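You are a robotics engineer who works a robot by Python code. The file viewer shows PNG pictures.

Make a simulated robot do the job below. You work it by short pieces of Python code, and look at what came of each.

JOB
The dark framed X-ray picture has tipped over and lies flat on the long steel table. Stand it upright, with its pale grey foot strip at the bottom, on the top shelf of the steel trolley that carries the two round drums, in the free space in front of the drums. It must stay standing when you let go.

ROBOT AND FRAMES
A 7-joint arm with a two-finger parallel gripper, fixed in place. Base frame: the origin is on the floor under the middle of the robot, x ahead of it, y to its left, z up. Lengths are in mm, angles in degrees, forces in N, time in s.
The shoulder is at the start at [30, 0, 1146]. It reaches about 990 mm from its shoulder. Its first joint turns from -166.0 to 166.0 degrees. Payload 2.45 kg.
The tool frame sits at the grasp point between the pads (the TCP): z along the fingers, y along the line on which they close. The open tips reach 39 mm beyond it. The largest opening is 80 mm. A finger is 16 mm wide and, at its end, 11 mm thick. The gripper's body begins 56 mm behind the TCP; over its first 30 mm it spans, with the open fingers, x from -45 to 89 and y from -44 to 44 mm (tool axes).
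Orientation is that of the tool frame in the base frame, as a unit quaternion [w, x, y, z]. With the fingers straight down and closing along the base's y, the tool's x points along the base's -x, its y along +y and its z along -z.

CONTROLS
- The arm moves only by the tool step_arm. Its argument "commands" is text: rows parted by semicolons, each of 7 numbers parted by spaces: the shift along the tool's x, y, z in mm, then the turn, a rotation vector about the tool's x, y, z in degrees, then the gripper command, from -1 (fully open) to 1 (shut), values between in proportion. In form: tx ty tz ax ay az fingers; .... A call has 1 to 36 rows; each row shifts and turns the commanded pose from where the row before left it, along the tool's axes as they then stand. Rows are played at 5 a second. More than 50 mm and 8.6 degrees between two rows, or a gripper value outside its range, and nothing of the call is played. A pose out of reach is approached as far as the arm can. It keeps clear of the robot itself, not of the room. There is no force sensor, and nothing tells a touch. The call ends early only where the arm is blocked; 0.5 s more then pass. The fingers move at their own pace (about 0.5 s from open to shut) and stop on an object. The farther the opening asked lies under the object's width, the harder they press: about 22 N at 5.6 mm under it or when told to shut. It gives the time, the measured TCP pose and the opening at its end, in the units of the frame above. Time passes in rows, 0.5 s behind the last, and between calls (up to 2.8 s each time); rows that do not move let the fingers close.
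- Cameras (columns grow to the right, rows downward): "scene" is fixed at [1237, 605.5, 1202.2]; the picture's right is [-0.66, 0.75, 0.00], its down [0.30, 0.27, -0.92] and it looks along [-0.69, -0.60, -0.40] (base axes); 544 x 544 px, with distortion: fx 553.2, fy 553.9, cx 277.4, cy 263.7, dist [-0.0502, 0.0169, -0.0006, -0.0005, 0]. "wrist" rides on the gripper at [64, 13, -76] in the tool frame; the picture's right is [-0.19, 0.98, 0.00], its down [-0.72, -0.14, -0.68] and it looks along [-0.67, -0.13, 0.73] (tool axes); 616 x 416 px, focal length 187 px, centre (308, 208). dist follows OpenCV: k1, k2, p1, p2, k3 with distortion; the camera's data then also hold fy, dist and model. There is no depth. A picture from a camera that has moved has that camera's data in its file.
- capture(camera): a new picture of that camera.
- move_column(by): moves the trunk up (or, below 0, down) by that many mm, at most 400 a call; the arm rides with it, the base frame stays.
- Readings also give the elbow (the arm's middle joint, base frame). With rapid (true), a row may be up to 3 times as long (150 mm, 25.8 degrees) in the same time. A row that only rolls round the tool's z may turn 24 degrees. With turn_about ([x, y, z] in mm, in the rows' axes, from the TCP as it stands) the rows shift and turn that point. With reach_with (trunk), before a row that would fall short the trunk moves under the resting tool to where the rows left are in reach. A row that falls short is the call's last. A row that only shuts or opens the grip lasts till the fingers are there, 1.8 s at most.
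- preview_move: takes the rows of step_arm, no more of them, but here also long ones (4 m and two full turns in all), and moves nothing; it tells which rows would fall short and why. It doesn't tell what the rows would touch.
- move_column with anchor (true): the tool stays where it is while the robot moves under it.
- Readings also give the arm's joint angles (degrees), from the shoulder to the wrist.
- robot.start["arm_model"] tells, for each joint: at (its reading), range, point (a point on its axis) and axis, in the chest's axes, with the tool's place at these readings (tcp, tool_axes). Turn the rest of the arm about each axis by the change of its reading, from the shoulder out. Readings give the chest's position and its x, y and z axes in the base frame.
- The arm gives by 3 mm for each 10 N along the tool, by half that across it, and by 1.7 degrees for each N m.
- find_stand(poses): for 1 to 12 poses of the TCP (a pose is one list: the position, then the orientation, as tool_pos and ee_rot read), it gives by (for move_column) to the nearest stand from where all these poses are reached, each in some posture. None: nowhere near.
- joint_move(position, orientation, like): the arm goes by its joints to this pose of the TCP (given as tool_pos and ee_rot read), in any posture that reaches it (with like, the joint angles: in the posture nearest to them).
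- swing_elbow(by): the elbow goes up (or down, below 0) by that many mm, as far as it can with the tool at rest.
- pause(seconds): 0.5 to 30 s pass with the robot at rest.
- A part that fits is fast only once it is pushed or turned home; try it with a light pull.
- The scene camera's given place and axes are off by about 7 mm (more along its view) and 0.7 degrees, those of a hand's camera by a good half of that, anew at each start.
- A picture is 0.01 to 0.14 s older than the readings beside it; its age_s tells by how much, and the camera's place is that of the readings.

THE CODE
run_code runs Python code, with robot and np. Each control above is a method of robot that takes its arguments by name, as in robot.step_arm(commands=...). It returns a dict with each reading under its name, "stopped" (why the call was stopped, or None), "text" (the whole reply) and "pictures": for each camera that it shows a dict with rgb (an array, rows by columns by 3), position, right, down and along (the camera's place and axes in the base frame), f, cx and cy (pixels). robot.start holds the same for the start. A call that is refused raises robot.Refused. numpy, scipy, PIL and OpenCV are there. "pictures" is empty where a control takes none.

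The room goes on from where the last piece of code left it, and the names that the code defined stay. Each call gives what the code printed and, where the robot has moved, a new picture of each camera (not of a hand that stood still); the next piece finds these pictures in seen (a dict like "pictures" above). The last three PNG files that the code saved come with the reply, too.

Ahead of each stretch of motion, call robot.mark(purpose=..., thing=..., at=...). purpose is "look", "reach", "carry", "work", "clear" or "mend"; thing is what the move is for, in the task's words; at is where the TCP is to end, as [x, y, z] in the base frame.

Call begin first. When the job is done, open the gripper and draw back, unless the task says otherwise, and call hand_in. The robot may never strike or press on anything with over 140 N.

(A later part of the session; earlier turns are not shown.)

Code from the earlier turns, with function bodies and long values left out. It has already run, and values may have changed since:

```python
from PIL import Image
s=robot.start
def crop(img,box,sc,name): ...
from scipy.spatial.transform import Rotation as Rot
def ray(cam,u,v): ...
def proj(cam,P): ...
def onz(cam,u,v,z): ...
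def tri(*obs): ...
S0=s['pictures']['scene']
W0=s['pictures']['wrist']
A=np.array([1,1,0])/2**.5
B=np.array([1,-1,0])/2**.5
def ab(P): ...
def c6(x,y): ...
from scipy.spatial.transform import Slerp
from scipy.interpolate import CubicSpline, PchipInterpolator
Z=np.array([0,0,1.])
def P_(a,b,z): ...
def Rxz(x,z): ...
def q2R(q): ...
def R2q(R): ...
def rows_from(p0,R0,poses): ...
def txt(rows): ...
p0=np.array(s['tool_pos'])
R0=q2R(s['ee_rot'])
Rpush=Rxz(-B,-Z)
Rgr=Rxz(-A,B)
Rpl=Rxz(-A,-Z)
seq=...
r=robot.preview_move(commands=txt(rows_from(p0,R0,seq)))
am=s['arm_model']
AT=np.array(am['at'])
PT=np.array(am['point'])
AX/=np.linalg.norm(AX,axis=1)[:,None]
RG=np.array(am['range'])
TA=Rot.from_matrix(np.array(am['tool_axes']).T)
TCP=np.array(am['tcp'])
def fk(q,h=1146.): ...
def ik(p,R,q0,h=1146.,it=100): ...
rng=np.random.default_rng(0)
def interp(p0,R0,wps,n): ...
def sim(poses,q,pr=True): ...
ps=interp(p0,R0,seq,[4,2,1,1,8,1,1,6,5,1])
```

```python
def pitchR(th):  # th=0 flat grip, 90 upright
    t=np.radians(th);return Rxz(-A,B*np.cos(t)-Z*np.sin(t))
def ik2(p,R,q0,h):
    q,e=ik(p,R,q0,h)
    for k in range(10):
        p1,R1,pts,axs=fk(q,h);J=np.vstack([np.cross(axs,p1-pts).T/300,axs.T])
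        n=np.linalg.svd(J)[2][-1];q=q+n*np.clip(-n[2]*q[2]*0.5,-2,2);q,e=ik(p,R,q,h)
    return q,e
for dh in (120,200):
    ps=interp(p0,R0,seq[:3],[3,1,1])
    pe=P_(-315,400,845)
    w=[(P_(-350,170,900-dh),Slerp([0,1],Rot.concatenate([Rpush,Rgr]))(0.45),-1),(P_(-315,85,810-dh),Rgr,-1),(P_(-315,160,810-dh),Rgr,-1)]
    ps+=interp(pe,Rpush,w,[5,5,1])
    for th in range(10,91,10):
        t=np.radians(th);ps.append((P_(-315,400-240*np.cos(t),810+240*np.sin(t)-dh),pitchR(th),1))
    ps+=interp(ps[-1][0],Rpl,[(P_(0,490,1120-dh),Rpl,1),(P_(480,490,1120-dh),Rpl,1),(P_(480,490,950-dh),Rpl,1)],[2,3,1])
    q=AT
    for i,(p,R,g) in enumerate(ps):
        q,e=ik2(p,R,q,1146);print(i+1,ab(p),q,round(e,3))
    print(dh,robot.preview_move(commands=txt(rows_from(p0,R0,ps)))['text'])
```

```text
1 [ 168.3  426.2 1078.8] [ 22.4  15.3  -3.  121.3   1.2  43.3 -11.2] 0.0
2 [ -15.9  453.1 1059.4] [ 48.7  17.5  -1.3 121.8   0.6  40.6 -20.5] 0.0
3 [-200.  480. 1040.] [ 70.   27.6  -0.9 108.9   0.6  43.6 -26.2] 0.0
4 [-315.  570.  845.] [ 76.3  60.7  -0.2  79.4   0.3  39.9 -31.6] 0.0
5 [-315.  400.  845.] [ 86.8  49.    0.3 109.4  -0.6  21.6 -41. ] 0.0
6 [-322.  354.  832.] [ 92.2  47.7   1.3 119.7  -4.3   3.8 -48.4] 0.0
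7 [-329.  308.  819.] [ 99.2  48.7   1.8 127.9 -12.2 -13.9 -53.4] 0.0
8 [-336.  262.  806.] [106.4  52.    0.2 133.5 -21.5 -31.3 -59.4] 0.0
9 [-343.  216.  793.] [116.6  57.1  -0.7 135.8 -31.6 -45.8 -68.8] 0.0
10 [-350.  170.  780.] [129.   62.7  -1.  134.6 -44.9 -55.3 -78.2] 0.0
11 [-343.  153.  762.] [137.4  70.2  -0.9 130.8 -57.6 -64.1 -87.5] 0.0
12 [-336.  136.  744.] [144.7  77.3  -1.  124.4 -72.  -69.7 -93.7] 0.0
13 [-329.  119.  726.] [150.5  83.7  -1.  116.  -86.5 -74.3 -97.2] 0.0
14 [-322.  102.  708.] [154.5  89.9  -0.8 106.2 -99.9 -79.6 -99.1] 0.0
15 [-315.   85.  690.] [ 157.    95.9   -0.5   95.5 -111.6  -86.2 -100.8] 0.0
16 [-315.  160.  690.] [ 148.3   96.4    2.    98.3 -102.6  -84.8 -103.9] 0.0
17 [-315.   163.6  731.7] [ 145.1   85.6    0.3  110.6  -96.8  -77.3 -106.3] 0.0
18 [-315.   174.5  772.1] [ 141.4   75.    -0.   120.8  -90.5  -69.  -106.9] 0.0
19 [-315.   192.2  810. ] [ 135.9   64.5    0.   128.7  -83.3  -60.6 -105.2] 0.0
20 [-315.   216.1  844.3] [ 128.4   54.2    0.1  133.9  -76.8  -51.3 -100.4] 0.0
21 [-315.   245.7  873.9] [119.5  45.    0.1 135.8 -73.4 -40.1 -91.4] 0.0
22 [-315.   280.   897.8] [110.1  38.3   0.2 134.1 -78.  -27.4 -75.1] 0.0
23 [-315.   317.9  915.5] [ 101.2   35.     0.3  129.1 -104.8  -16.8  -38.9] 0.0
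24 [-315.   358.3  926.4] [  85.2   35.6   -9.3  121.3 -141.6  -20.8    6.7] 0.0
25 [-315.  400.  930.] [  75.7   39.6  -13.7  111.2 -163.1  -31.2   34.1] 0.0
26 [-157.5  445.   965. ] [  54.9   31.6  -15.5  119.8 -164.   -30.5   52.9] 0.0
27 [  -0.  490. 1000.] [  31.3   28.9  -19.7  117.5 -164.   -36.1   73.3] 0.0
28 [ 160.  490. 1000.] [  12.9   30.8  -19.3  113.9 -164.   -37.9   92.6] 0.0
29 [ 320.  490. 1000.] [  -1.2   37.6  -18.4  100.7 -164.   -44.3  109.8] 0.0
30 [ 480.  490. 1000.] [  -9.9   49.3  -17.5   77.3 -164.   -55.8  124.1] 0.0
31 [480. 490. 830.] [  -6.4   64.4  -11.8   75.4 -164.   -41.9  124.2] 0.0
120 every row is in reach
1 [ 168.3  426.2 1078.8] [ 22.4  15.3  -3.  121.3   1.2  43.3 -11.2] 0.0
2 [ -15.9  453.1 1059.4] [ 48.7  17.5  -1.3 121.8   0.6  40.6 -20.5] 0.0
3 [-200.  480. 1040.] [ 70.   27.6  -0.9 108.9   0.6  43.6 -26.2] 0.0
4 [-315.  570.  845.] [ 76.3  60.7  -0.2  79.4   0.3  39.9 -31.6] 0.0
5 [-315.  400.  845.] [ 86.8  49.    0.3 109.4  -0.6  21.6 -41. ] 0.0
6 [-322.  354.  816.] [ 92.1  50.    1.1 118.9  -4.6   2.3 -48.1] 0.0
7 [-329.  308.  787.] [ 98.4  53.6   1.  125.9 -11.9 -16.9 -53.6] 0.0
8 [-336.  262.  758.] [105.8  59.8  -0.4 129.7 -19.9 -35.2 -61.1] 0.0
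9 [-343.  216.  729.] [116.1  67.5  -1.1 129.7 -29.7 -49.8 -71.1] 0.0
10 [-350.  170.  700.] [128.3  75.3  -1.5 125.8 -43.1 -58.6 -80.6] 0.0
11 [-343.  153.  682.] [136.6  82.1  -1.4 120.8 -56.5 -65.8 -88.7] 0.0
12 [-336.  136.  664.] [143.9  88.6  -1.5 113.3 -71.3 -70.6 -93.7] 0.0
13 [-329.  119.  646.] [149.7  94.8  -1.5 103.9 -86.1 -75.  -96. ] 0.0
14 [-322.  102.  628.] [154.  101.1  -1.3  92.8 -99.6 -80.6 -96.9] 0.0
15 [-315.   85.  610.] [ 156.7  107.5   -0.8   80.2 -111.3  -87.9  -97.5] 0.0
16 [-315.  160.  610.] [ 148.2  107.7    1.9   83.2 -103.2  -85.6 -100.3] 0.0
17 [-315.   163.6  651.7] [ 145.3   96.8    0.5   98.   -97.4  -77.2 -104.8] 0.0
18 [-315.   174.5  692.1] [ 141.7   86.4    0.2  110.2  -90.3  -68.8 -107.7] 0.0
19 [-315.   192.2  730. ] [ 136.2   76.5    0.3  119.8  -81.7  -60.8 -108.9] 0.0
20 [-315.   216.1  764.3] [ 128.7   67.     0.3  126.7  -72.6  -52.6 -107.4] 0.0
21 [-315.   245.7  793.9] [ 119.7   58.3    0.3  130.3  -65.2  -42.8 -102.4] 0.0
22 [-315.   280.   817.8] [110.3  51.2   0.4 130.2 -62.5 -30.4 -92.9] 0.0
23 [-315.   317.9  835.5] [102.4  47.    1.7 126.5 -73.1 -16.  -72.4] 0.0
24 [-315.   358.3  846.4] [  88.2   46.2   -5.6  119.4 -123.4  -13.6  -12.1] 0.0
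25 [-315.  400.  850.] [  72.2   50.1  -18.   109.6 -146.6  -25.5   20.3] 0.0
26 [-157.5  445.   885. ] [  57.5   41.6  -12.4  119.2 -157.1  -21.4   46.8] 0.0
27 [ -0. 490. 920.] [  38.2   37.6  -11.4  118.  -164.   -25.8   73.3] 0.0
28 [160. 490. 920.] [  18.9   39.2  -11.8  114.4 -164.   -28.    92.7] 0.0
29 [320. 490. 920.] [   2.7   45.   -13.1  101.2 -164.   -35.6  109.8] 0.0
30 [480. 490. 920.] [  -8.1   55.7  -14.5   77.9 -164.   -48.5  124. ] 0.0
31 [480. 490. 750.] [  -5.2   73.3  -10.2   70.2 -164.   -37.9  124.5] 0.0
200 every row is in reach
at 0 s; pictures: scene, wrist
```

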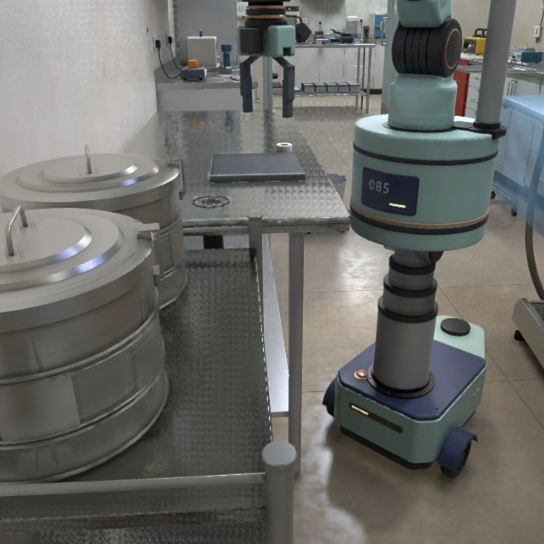

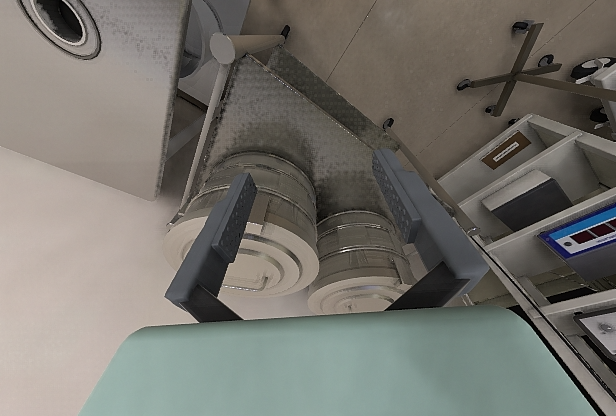

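```python
from scipy.spatial.transform import RotationSpline
cur={'p':p0.copy(),'R':R0,'g':-1}
log=[]
def dense(wps,start=None,smooth=True,N=400):
    st=start or (cur['p'],cur['R'],cur['g'])
    W=[st]+list(wps)
    P=np.array([w[0] for w in W]);Rs=Rot.concatenate([w[1] for w in W]);G=np.array([w[2] for w in W],float)
    d=[max(np.linalg.norm(P[i+1]-P[i])/45,np.degrees((Rs[i].inv()*Rs[i+1]).magnitude())/8,1e-3) for i in range(len(W)-1)]
    t=np.r_[0,np.cumsum(d)];tt=np.linspace(0,t[-1],N)
    if smooth and len(W)>2:
        Q=np.array([ab(p) for p in P]);QQ=PchipInterpolator(t,Q)(tt);PP=np.array([P_(*q) for q in QQ])
        RR=RotationSpline(t,Rs)(tt)
    else:
        PP=np.stack([np.interp(tt,t,P[:,k]) for k in range(3)],1);RR=Slerp(t,Rs)(tt)
    return PP,RR,np.interp(tt,t,G)
def timed(PP,RR,GG,v=45,w=7.8,ramp=2.5):
    ds=np.maximum(np.linalg.norm(np.diff(PP,axis=0),axis=1)/v,np.degrees((RR[:-1].inv()*RR[1:]).magnitude())/w)+1e-9
    S=np.r_[0,np.cumsum(ds)];L=S[-1]
    n=max(2,int(np.ceil(L+ramp)));ramp=min(ramp,n/2)
    tt=np.linspace(0,n,2001);vel=np.minimum(1,np.minimum(tt,n-tt)/ramp);pos=np.cumsum(vel);pos*=L/pos[-1]
    ss=np.interp(np.arange(1,n+1),tt,pos);ss[-1]=L
    sl=Slerp(S,RR)
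    return [(np.array([np.interp(x,S,PP[:,k]) for k in range(3)]),sl(min(x,L)),float(np.interp(x,S,GG))) for x in ss]
def plan(wps,v=45,w=7.8,ramp=2.5,smooth=True,start=None): return timed(*dense(wps,start,smooth),v,w,ramp)
def prev(poses): print(len(poses),robot.preview_move(commands=txt(rows_from(cur['p'],cur['R'],poses)))['text'])
def report(r):
    p=np.array(r['tool_pos']);R=q2R(r['ee_rot'])
    print('stopped',r['stopped'],'t',r['t'],'ab',ab(p),'err',ab(p-cur['p']),'rot err',np.degrees((R*cur['R'].inv()).as_rotvec()),'grip',r['grip_width'],'q',r['joint angles'],'chest',r['chest position'])
def go(poses,**kw):
    rows=rows_from(cur['p'],cur['R'],poses)
    for i in range(0,len(rows),36):
        r=robot.step_arm(commands=txt(rows[i:i+36]),**kw)
        e=poses[min(i+36,len(rows))-1];cur.update(p=e[0].copy(),R=e[1],g=e[2])
        log.append(r);report(r)
        if r['stopped']: print(r['text']);break
    return r
tgt=P_(-215,490,1020)
ps=plan([(tgt,Rpush,-1)])
prev(ps)
robot.mark(purpose='reach',thing='X-ray picture, its far edge',at=[float(v) for v in P_(-315,565,845)])
r=go(ps)
print(r['pictures'].keys())
```

```text
16 every row is in reach
stopped None t 3.6 ab [-214.   488.9 1017.7] err [ 1.  -1.1 -2.3] rot err [-0.1  0.  -0.3] grip 80.0 q [52.6, 33.3, -24.8, 106.9, 19.3, 43.9, -42.6] chest [0.5, -0.9, 1145.9]
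dict_keys([])
at 4 s; pictures: scene, wrist
```

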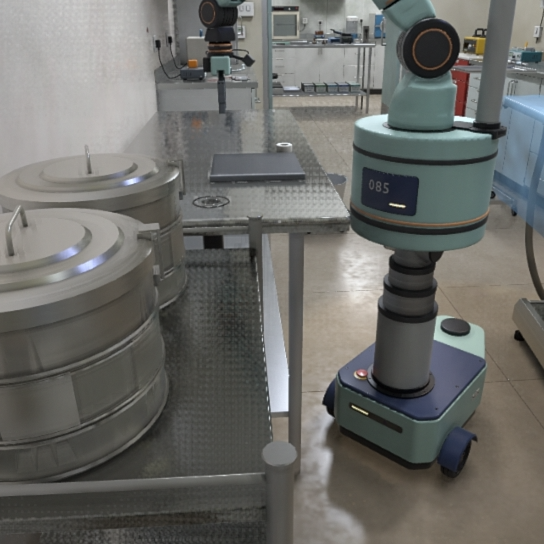

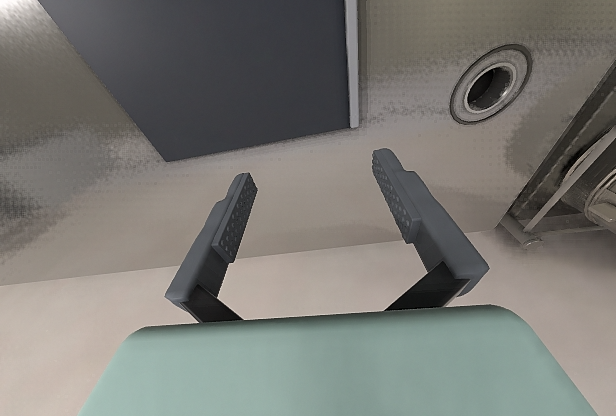

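```python
S1=seen['scene'];W1=seen['wrist']
print({a:b for a,b in W1.items() if a!='rgb'})
crop(W1['rgb'],(280,0,440,160),7,'a.png')
crop(W1['rgb'],(0,0,400,200),3.5,'b.png')
crop(S1['rgb'],(185,0,325,200),6,'c.png')
```

```text
{'position': array([ 158.5, -443. , 1095.4]), 'right': array([ 0.8,  0.6, -0. ]), 'down': array([ 0.4, -0.6,  0.7]), 'along': array([ 0.4, -0.6, -0.7]), 'f': 187.3, 'cx': 308.0, 'cy': 208.0, 'age_s': 0.11}
at 4 s; pictures: a.png, b.png, c.png
```

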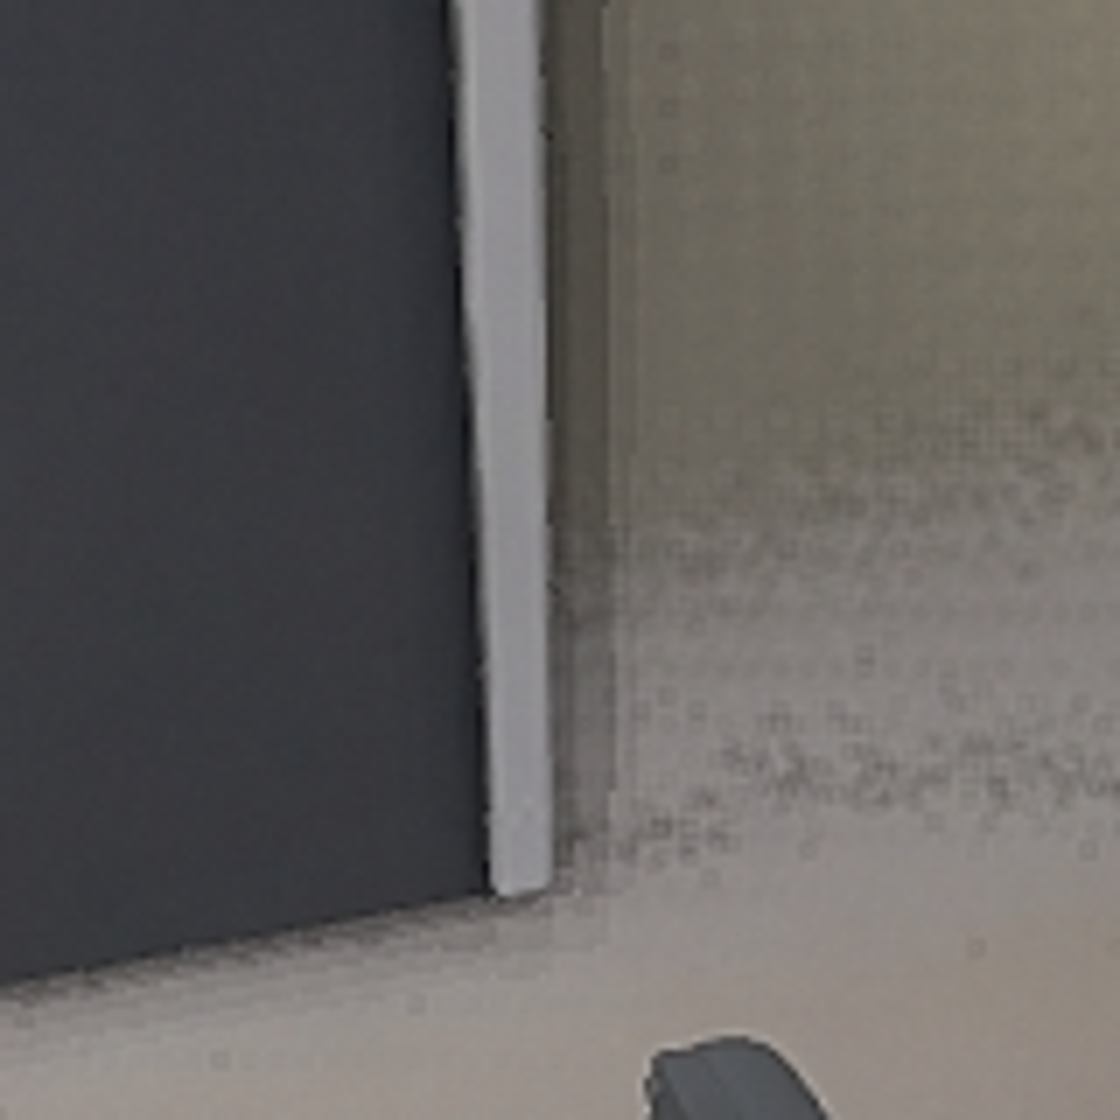

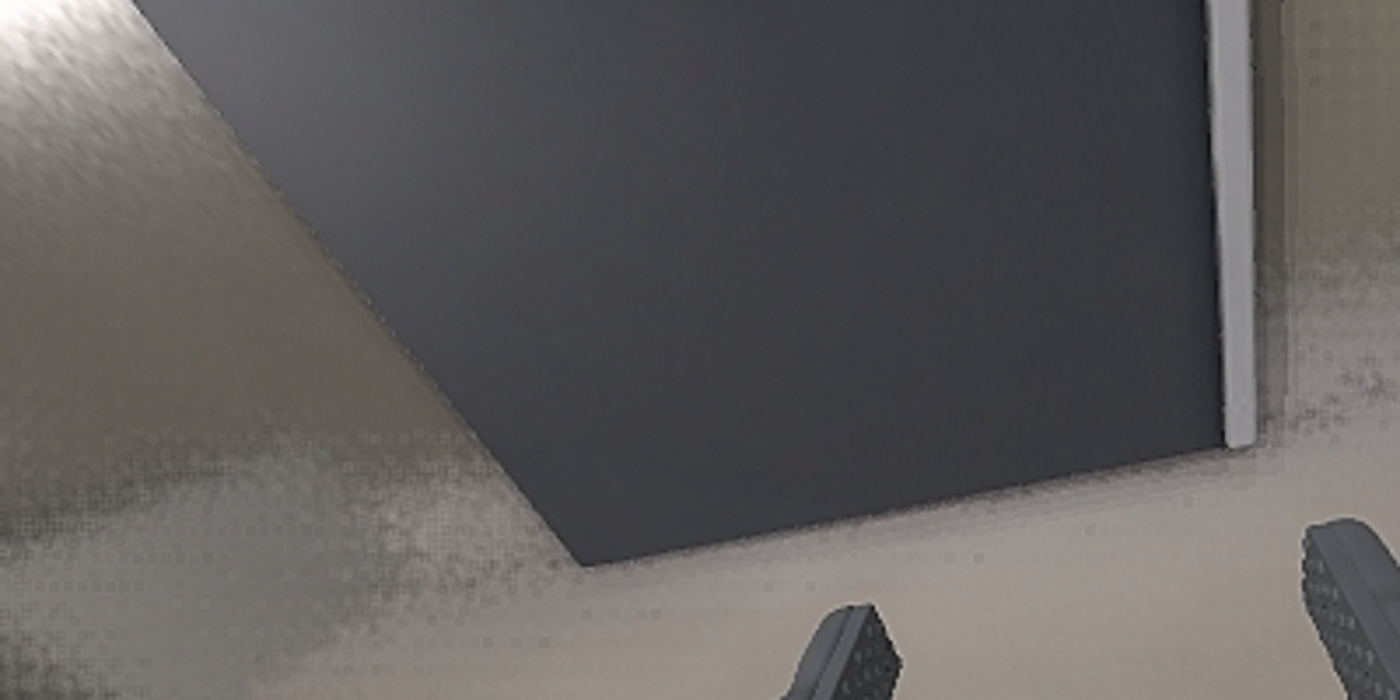

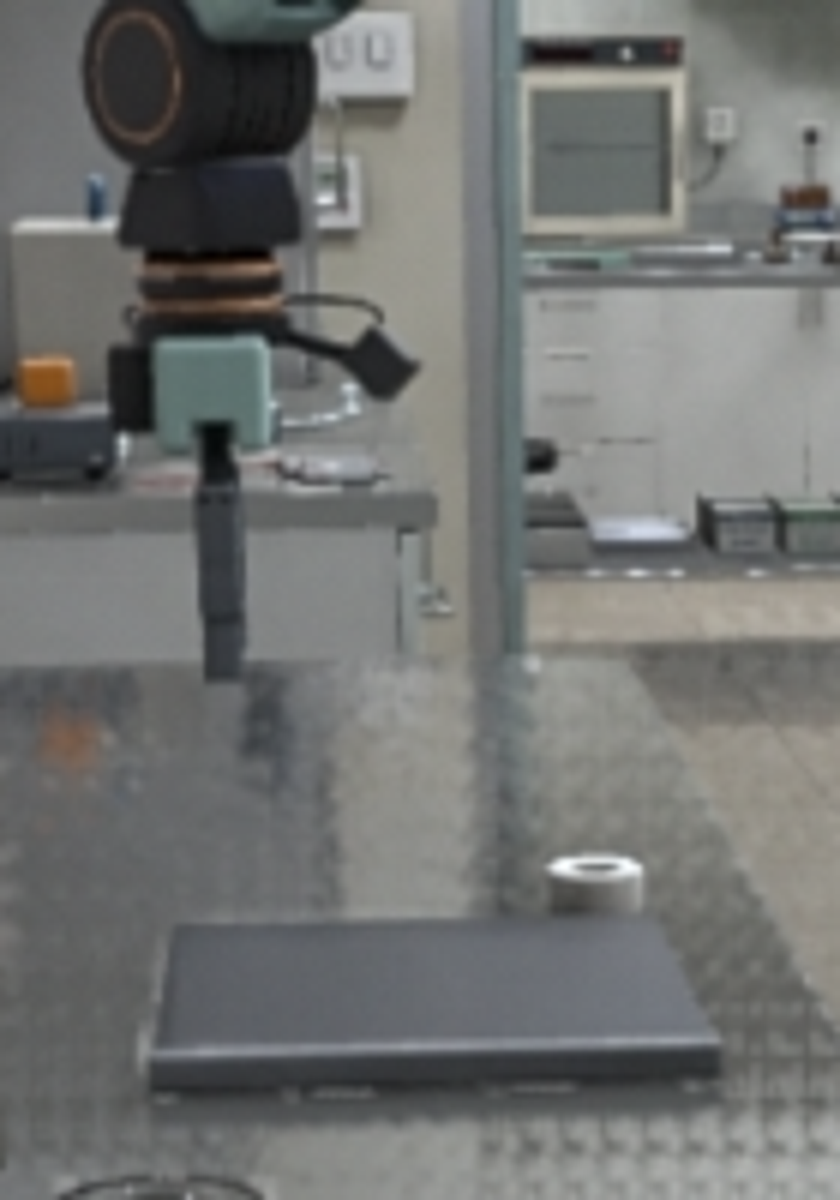

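```python
from PIL import ImageDraw
np.set_printoptions(precision=2,suppress=True)
def view(cam,box,sc,name,pts=None,lines=None,gain=1.0,grid=0):
    img=np.clip(cam['rgb'].astype(float)*gain,0,255).astype(np.uint8)
    im=Image.fromarray(img).crop(box); im=im.resize((int(im.width*sc),int(im.height*sc)),Image.BICUBIC);d=ImageDraw.Draw(im)
    f=lambda uv:((uv[0]+0.5-box[0])*sc,(uv[1]+0.5-box[1])*sc)
    if pts is not None:
        for uv in proj(cam,pts):
            x,y=f(uv);d.ellipse([x-3,y-3,x+3,y+3],outline=(255,0,0))
    for L in lines or []:
        L=np.array(L);L=np.concatenate([np.linspace(L[i],L[i+1],12) for i in range(len(L)-1)])
        L=L[(L-cam['position'])@cam['along']>5]
        if len(L)>1: d.line([f(uv) for uv in proj(cam,L)],fill=(255,255,0),width=1)
    im.save(name)
def unz(box,sc,x,y): return box[0]+x/sc-0.5,box[1]+y/sc-0.5
T0=(np.array(s['tool_pos']),q2R(s['ee_rot']));T1=(np.array(r['tool_pos']),q2R(r['ee_rot']))
for T,W in ((T0,W0),(T1,W1)):
    print(T[1].inv().apply(W['position']-T[0]),T[1].inv().apply([W['right'],W['down'],W['along']]).round(4).tolist())
tips=np.array([[x,y,z] for x in(-8,8) for y in(-51,-40,40,51) for z in(39,)]+[[x,y,-17] for x in(-8,8) for y in(-40,40)])
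view(W1,(150,130,510,330),4,'a.png',pts=T1[0]+T1[1].apply(tips),gain=1.5)
view(W1,(430,20,616,270),5,'b.png',gain=1.4)
view(W0,(0,0,260,260),5,'c.png',gain=1.2)
```

```text
[ 63.02  14.33 -75.13] [[-0.1932, 0.9812, 0.0003], [-0.7193, -0.1413, -0.6802], [-0.6674, -0.1314, 0.733]]
[ 63.57  12.34 -77.77] [[-0.1906, 0.9817, -0.0009], [-0.7191, -0.1402, -0.6806], [-0.6682, -0.1291, 0.7327]]
at 4 s; pictures: a.png, b.png, c.png
```

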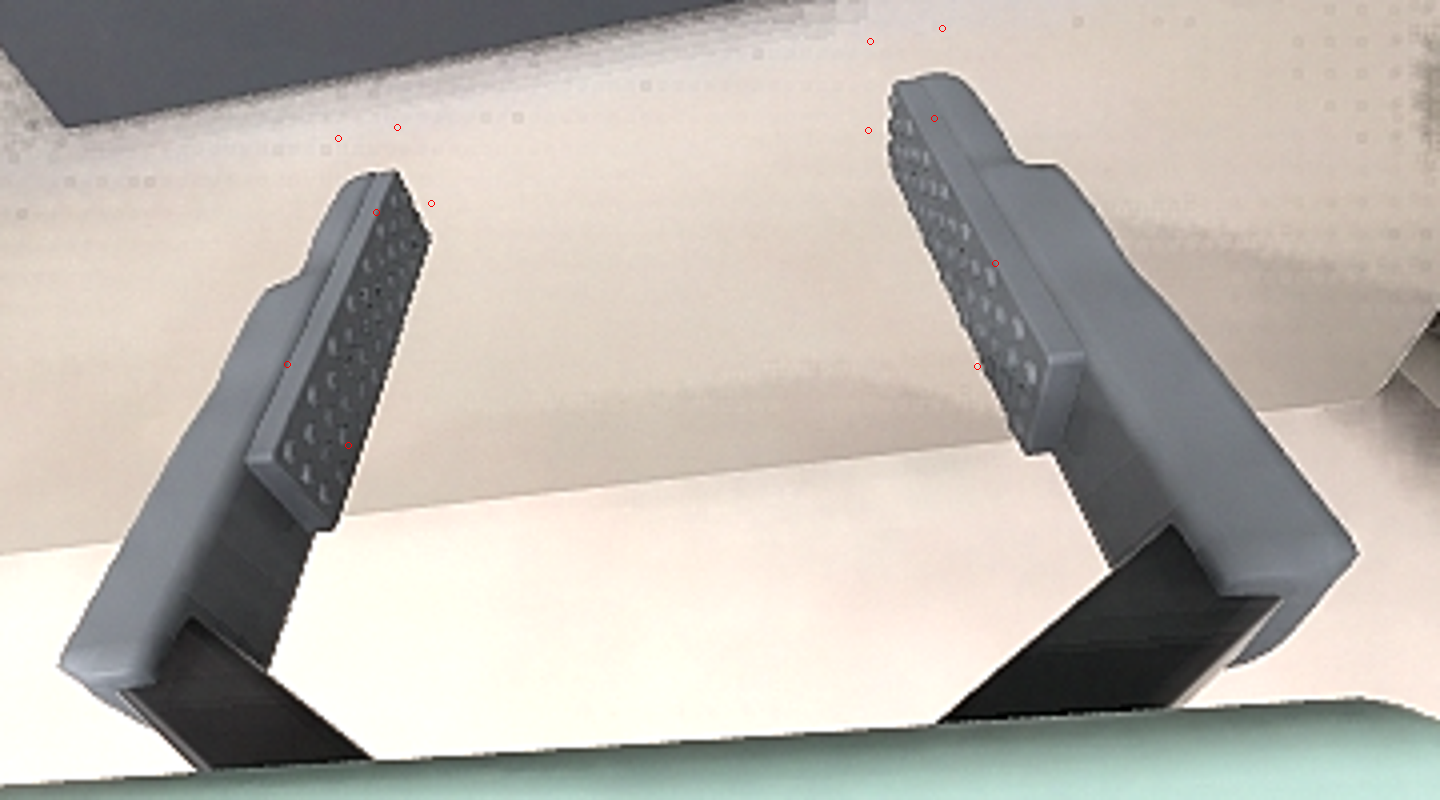

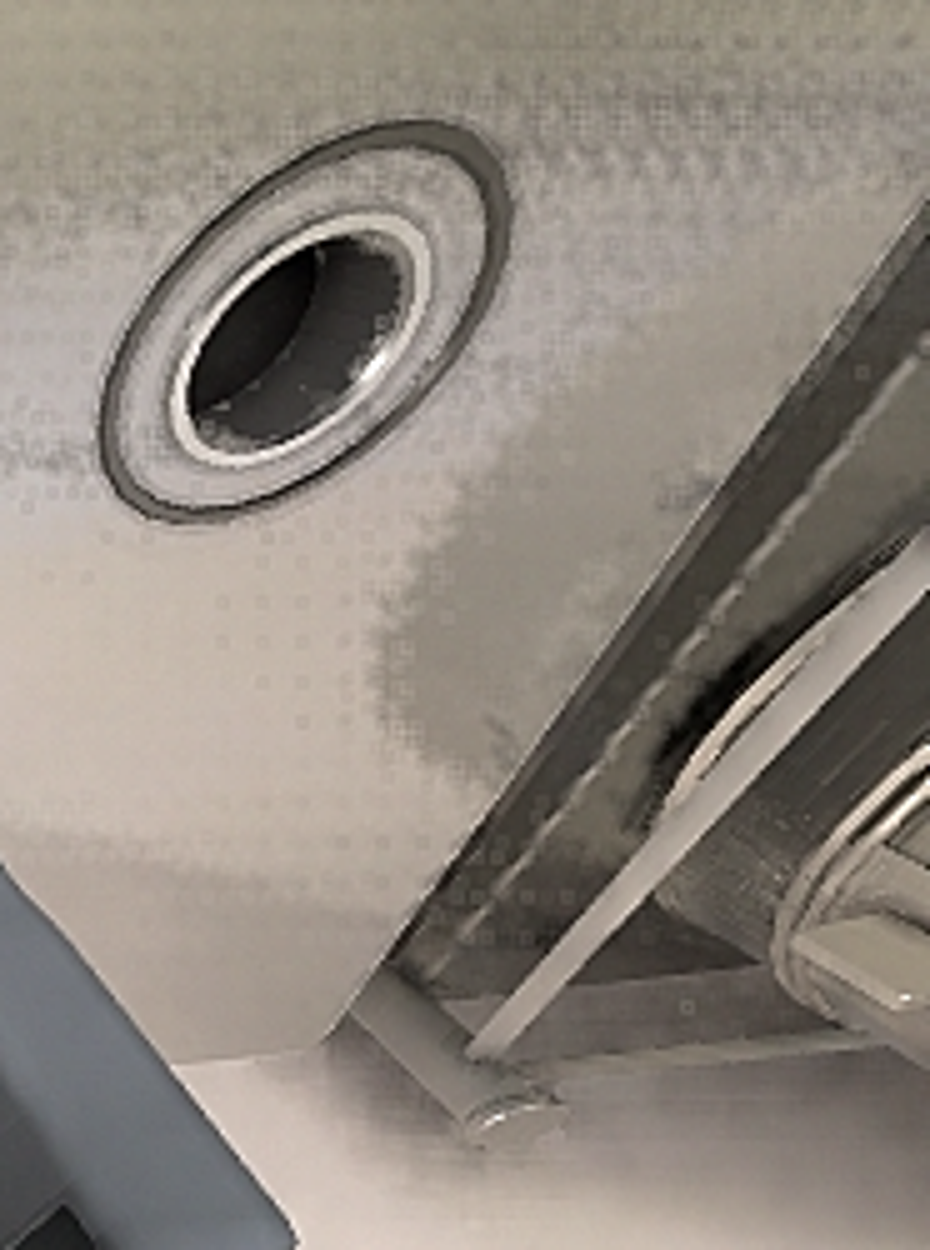

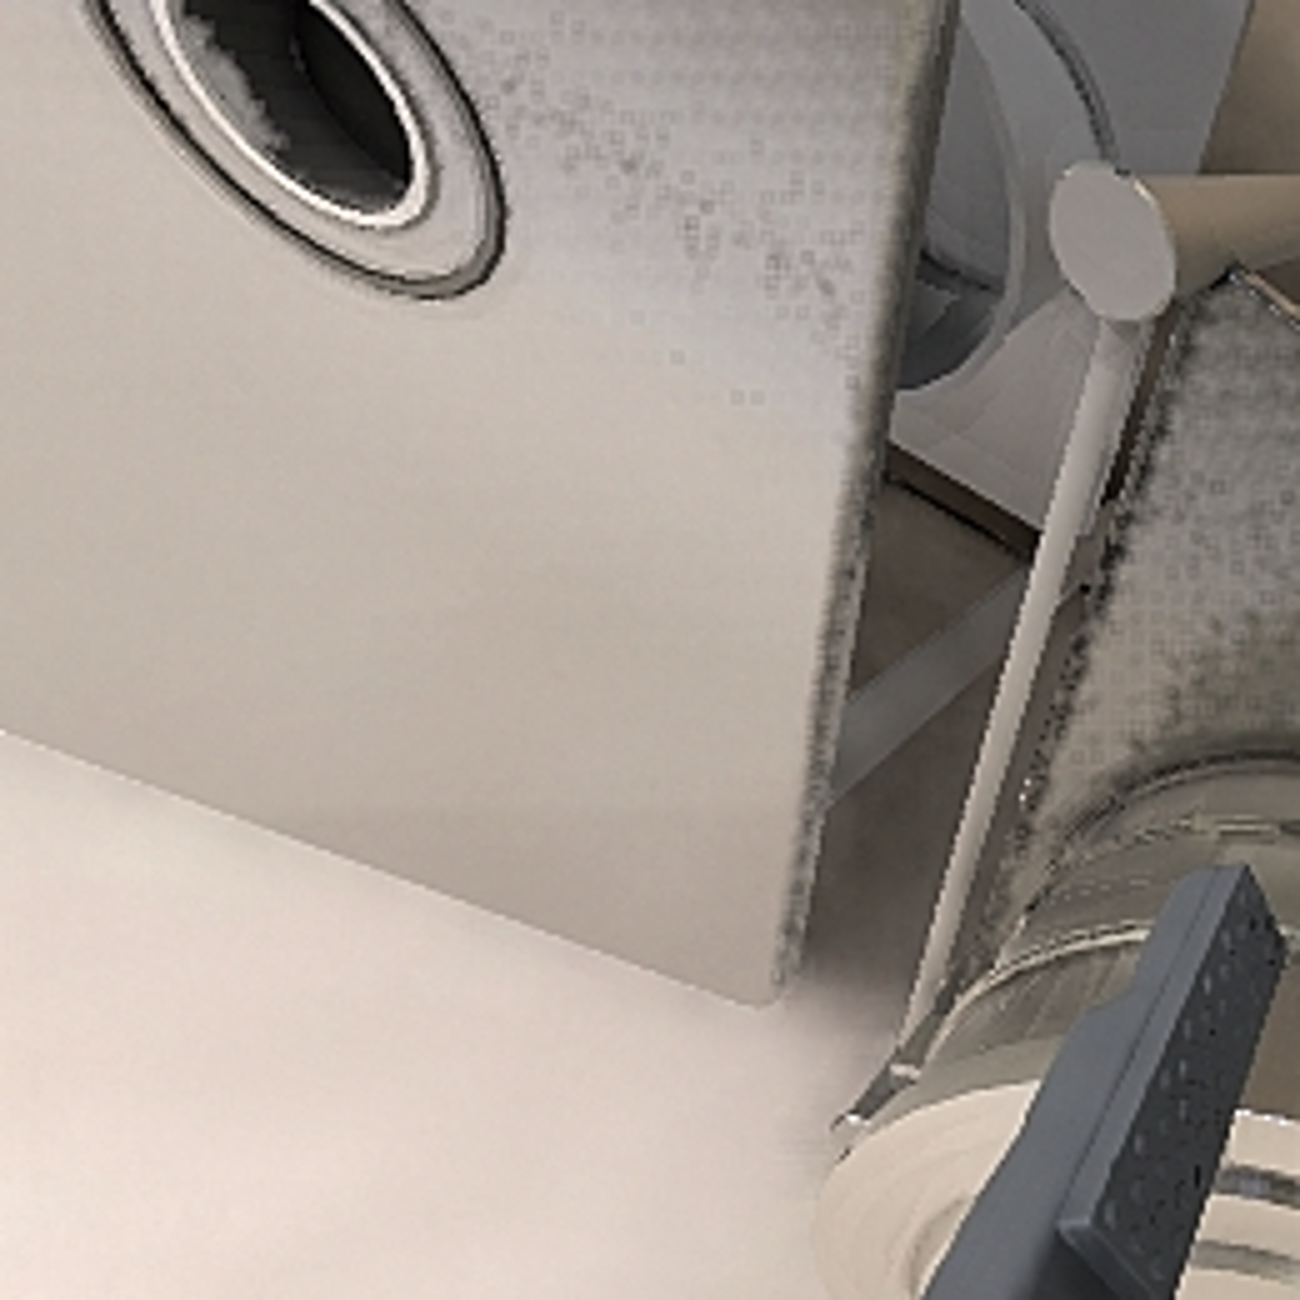

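```python
M_R=np.array([[-0.1915,0.9815,0],[-0.7192,-0.1405,-0.6805],[-0.668,-0.130,0.7327]])
M_R=Rot.from_matrix(M_R).as_matrix();M_p=np.array([64,13,-76.])
def toolpose(W):
    C=np.array([W['right'],W['down'],W['along']]);R=Rot.from_matrix(C.T@M_R);return W['position']-R.apply(M_p),R
T0=toolpose(W0);T1=toolpose(W1);print(T0[0],ab(T1[0]))
view(S0,(230,15,310,125),10,'a.png',pts=T0[0]+T0[1].apply(tips),gain=1.5)
view(S1,(190,40,270,125),12,'b.png',pts=T1[0]+T1[1].apply(tips),gain=1.5)
view(S1,(195,135,315,215),12,'c.png',gain=1.5)
```

```text
[ 532.42  -31.9  1097.3 ] [-214.52  489.35 1019.48]
at 4 s; pictures: a.png, b.png, c.png
```

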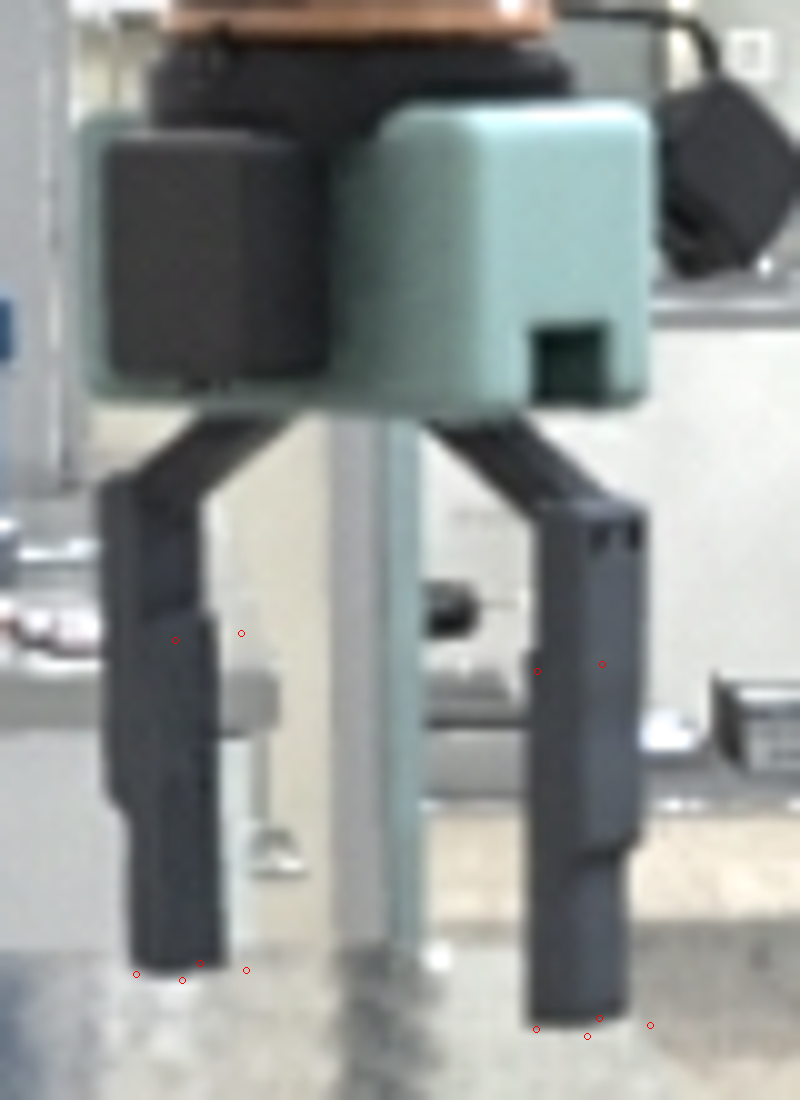

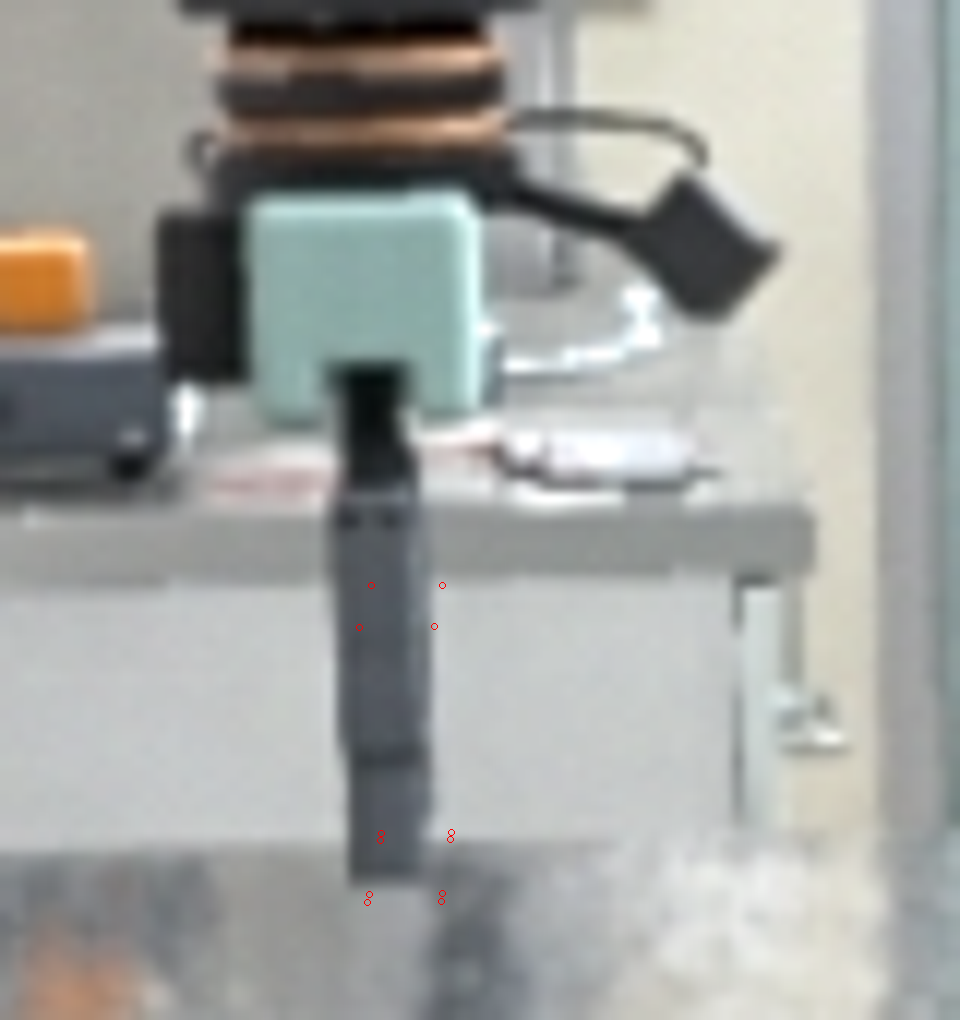

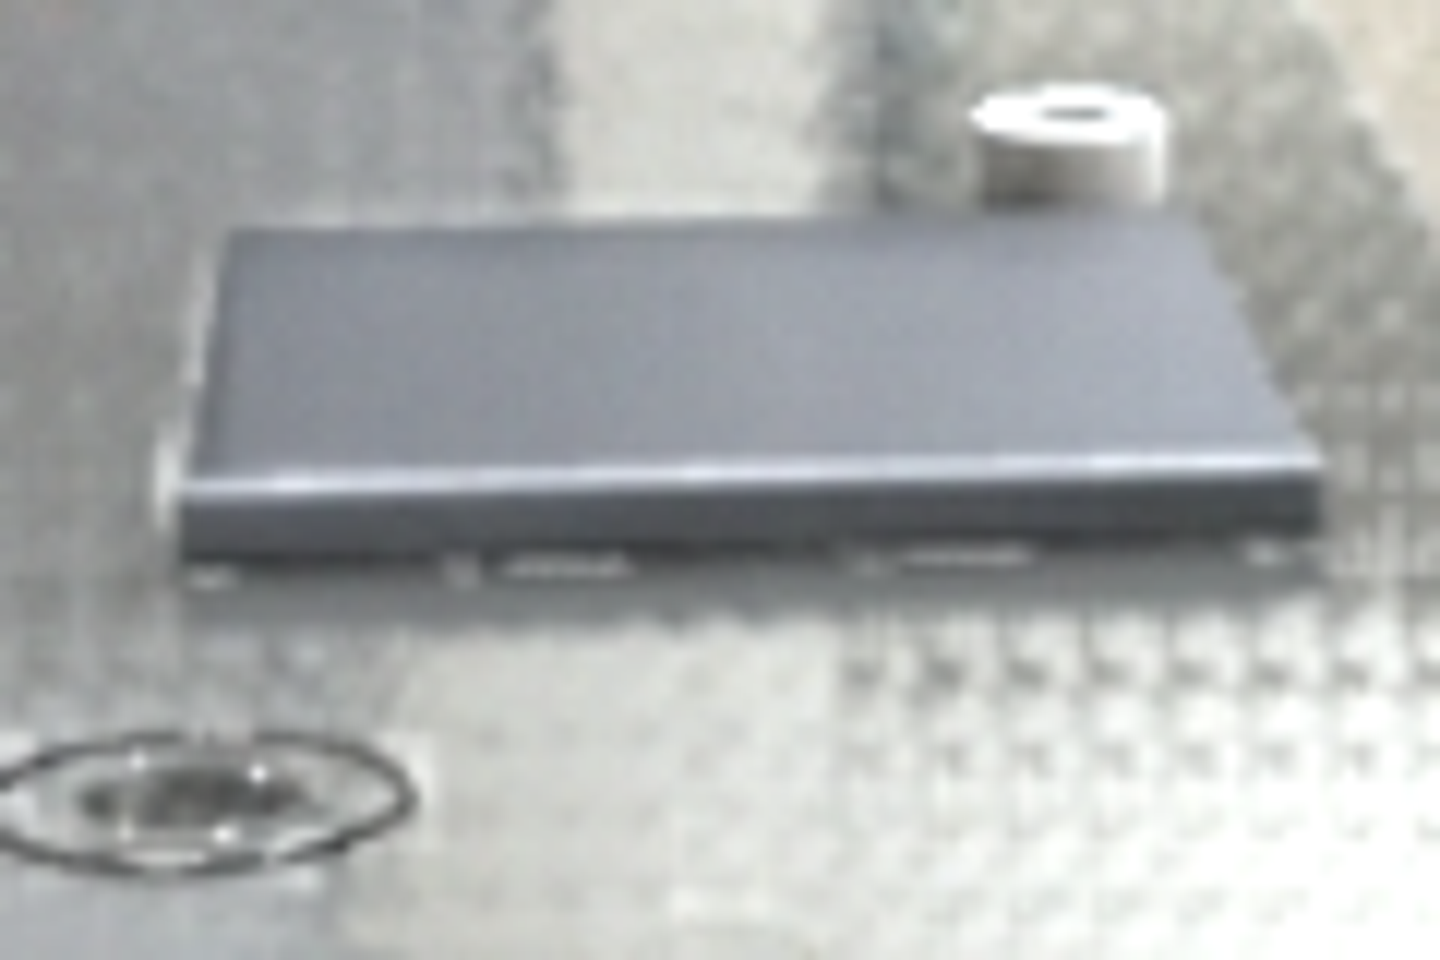

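```python
from scipy.optimize import least_squares
def fixS(c,x):
    c=dict(c);R=Rot.from_rotvec(np.radians(x[3:6]));c['position']=c['position']+x[:3]
    for k in('right','down','along'): c[k]=R.apply(c[k])
    return c
def fixW(c,x):
    p,R=toolpose(c);c=dict(c);D=R*Rot.from_rotvec(np.radians(x[3:6]))*R.inv();c['position']=c['position']+R.apply(x[:3])
    for k in('right','down','along'): c[k]=D.apply(c[k])
    return c
def lineres(cam,P,Q,uv):
    o,r=ray(cam,*uv);n=np.cross(P-o,Q-o);n/=np.linalg.norm(n);return [n@r*cam['f']/(r@cam['along'])]
def circres(cam,C,rad,uv):
    th=np.linspace(0,2*np.pi,24,endpoint=False);P=onz(cam,*uv,C[2]);d=P-C;Q=C+d/np.linalg.norm(d)*rad
    t=np.cross(Z,d);return lineres(cam,Q,Q+t,uv)
def picpt(ca,cb,yaw,u,v,z):  # u: toward foot, v: toward (initial) wall side; yaw clockwise from above
    t=np.radians(yaw);U=A*np.cos(t)+B*np.sin(t);V=B*np.cos(t)-A*np.sin(t);return P_(ca,cb,z)+U*u+V*v
names=dict(zt=800,da=22,db=519,dr=45,dz=802,ca=-315,cb=403,yaw=0,H=260,Wd=260,th=18,p1a=228,p1b=421,p2a=913,p2b=421,pz=836,pz0=-20,pw=7,ptip=38,tb=830,tb2=830,tf=205,tf2=200)
keys=list(names)
def resid(x,pr=False):
    xs,xw=x[:6],x[6:12];v=dict(zip(keys,x[12:]));g=type('o',(),v)
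    Sx=fixS(S0,xs);Wa=fixW(W0,xw);Wb=fixW(W1,xw);out={}
    def pt(n,c,P,uv,sg=0.5): out[n]=(proj(c,P)[0]-uv)/sg
    out['priorS']=np.r_[xs[:3]/5,xs[3:]/0.5];out['priorW']=np.r_[xw[:3]/3,xw[3:]/0.35]
    tl=lambda T,q:T[0]+T[1].apply(q)
    pt('tipS0l',Sx,tl(T0,[0,-45,g.ptip]),unz((230,15),10,178,967));pt('tipS0r',Sx,tl(T0,[0,45,g.ptip]),unz((230,15),10,578,1019))
    pt('tipS1',Sx,tl(T1,[0,47,g.ptip]),unz((190,40),12,387,879))
    for i,(q,xy) in enumerate([([g.pw,-40,g.ptip],(396,172)),([-g.pw,-40,g.ptip],(431,239)),([g.pw,-40,g.pz0],(270,462)),([-g.pw,-40,g.pz0],(333,528)),([g.pw,40,g.ptip],(893,83)),([-g.pw,40,g.ptip],(889,157)),([g.pw,40,g.pz0],(1052,362)),([-g.pw,40,g.pz0],(1029,454))]):
        pt('pad%d'%i,Wb,tl(T1,q),unz((150,130),4,*xy),1.0)
    out['pad']=np.array([(g.ptip-38.5)/1.5,(g.pw-7.5)/1,(g.dz-g.zt-1)/1])
    C=P_(g.da,g.db,g.dz)
    out['drW1']=np.array([circres(Wb,C,g.dr,unz((430,20),5,*p))[0] for p in[(415,131),(500,215),(456,381),(338,477),(192,516),(106,430),(155,295),(275,178)]])/0.7
    out['drW0']=np.array([circres(Wa,C,g.dr,unz((0,0),5,*p))[0] for p in[(93,5),(158,106),(265,208),(420,290),(498,225),(486,142),(402,5)]])/0.7
    out['drS']=np.array([circres(Sx,C,g.dr,unz((160,180),6,*p))[0] for p in[(198,138),(415,127),(315,97),(295,165)]])/0.5
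    pp=lambda u,v_,z:picpt(g.ca,g.cb,g.yaw,u*g.H/2,v_*g.Wd/2,g.zt+z*g.th)
    for i,(q,xy) in enumerate([((-1,1,1),(228,230)),((-1,-1,1),(1190,212)),((1,1,1),(182,497)),((1,-1,1),(1322,470)),((1,1,0),(182,565)),((1,-1,0),(1322,537))]):
        pt('picS%d'%i,Sx,pp(*q),unz((195,135),12,*xy))
    pt('picW0',Wb,pp(-1,1,1),unz((0,0),3.5,583,567));pt('picW1',Wb,pp(1,1,1),unz((280,0),7,553,886))
    out['picWl']=np.array(lineres(Wb,pp(1,1,1),pp(1,-1,1),unz((280,0),7,541,3))+lineres(Wb,pp(-1,1,1),pp(-1,-1,1),unz((0,0),3.5,135,2)))/0.5
    pt('p1S',Sx,P_(g.p1a,g.p1b,g.pz),unz((160,180),6,570,222),0.8);pt('p1W',Wa,P_(g.p1a,g.p1b,g.pz),unz((0,0),5,1112,241),0.8)
    pt('p2S',Sx,P_(g.p2a,g.p2b,g.pz),unz((130,400),6,896,317));pt('p2W',Wa,P_(g.p2a,g.p2b,g.pz),unz((0,0),2,947,462),0.8)
    L=(P_(150,g.tb,g.zt),P_(-800,g.tb2,g.zt))
    out['back']=np.array(lineres(Wa,*L,unz((0,0),5,2,731))+lineres(Wa,*L,unz((0,0),5,720,996))+lineres(Wb,*L,unz((150,130),4,2,556))+lineres(Wb,*L,unz((150,130),4,1360,401))+lineres(Wb,*L,(0,285.3)))/0.7
    L=(P_(150,g.tf,g.zt),P_(-800,g.tf2,g.zt))
    out['front']=np.array(lineres(Sx,*L,c6(1075,570))+lineres(Sx,*L,c6(765,0))+lineres(Sx,*L,c6(945,325)))/0.7
    out['par']=np.array([(g.tb-g.tb2-g.tf+g.tf2)/3])
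    if pr:
        for k,a in out.items(): print(k,a)
    return np.concatenate(list(out.values()))
sol=least_squares(resid,np.r_[np.zeros(12),list(names.values())],loss='soft_l1',f_scale=1.5)
resid(sol.x,True);sd=np.sqrt(np.diag(np.linalg.inv(sol.jac.T@sol.jac)))
print(sol.x[:12],sd[:12]);print({k:(round(a,1),round(b,1)) for k,a,b in zip(keys,sol.x[12:].tolist(),sd[12:].tolist())})
XS,XW=sol.x[:6],sol.x[6:12]
```

```text
priorS [ 0.66  0.58  1.05  0.31 -0.54 -0.33]
priorW [ 0.18 -0.58  1.64  0.19  1.92 -0.1 ]
tipS0l [ 0.26 -0.85]
tipS0r [-0.56 -0.24]
tipS1 [0.2  0.06]
pad0 [ 1.28 -0.95]
pad1 [ 0.27 -0.97]
pad2 [ 0.53 -0.48]
pad3 [-0.37  0.47]
pad4 [-0.33 -0.16]
pad5 [-0.09  1.09]
pad6 [-0.18  0.41]
pad7 [-0.25 -0.06]
pad [-0.3  -0.47 -1.47]
drW1 [-0.87 -1.67  3.69  1.42 -0.99  0.65  0.89  0.33]
drW0 [ 0.16 -0.44 -1.94  0.22  0.19  0.61 -0.31]
drS [-0.49  0.14  0.4   0.18]
picS0 [ 1.03 -5.03]
picS1 [ 0.61 -4.62]
picS2 [-0.21  1.09]
picS3 [-0.13  2.03]
picS4 [0.33 0.43]
picS5 [-0.33  1.45]
picW0 [-0.13  3.17]
picW1 [-0.18 -0.56]
picWl [ 0.28 -0.58]
p1S [-0.44 -0.3 ]
p1W [ 0.22 -0.19]
p2S [0.15 0.03]
p2W [-0.52  0.27]
back [-0.76  0.49 -0.29  1.11 -0.46]
front [-0.79  0.73  0.47]
par [-1.27]
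[ 3.28  2.92  5.25  0.16 -0.27 -0.16  0.54 -1.75  4.91  0.07  0.67 -0.03] [4.04 3.2  2.89 0.16 0.23 0.1  0.44 0.38 1.63 0.14 0.2  0.13]
{'zt': (801.9, 2.1), 'da': (19.6, 1.2), 'db': (520.0, 1.0), 'dr': (43.7, 0.4), 'dz': (801.4, 1.8), 'ca': (-305.9, 1.0), 'cb': (400.0, 1.0), 'yaw': (0.2, 0.2), 'H': (308.1, 2.0), 'Wd': (256.6, 1.4), 'th': (14.7, 1.8), 'p1a': (223.5, 1.4), 'p1b': (420.2, 1.2), 'p2a': (904.5, 3.4), 'p2b': (417.8, 1.8), 'pz': (831.3, 2.3), 'pz0': (-21.8, 1.6), 'pw': (7.0, 0.3), 'ptip': (38.0, 1.5), 'tb': (832.4, 3.7), 'tb2': (829.7, 4.7), 'tf': (204.5, 2.4), 'tf2': (197.9, 3.4)}
at 4 s; pictures: none, as the robot has not moved
```

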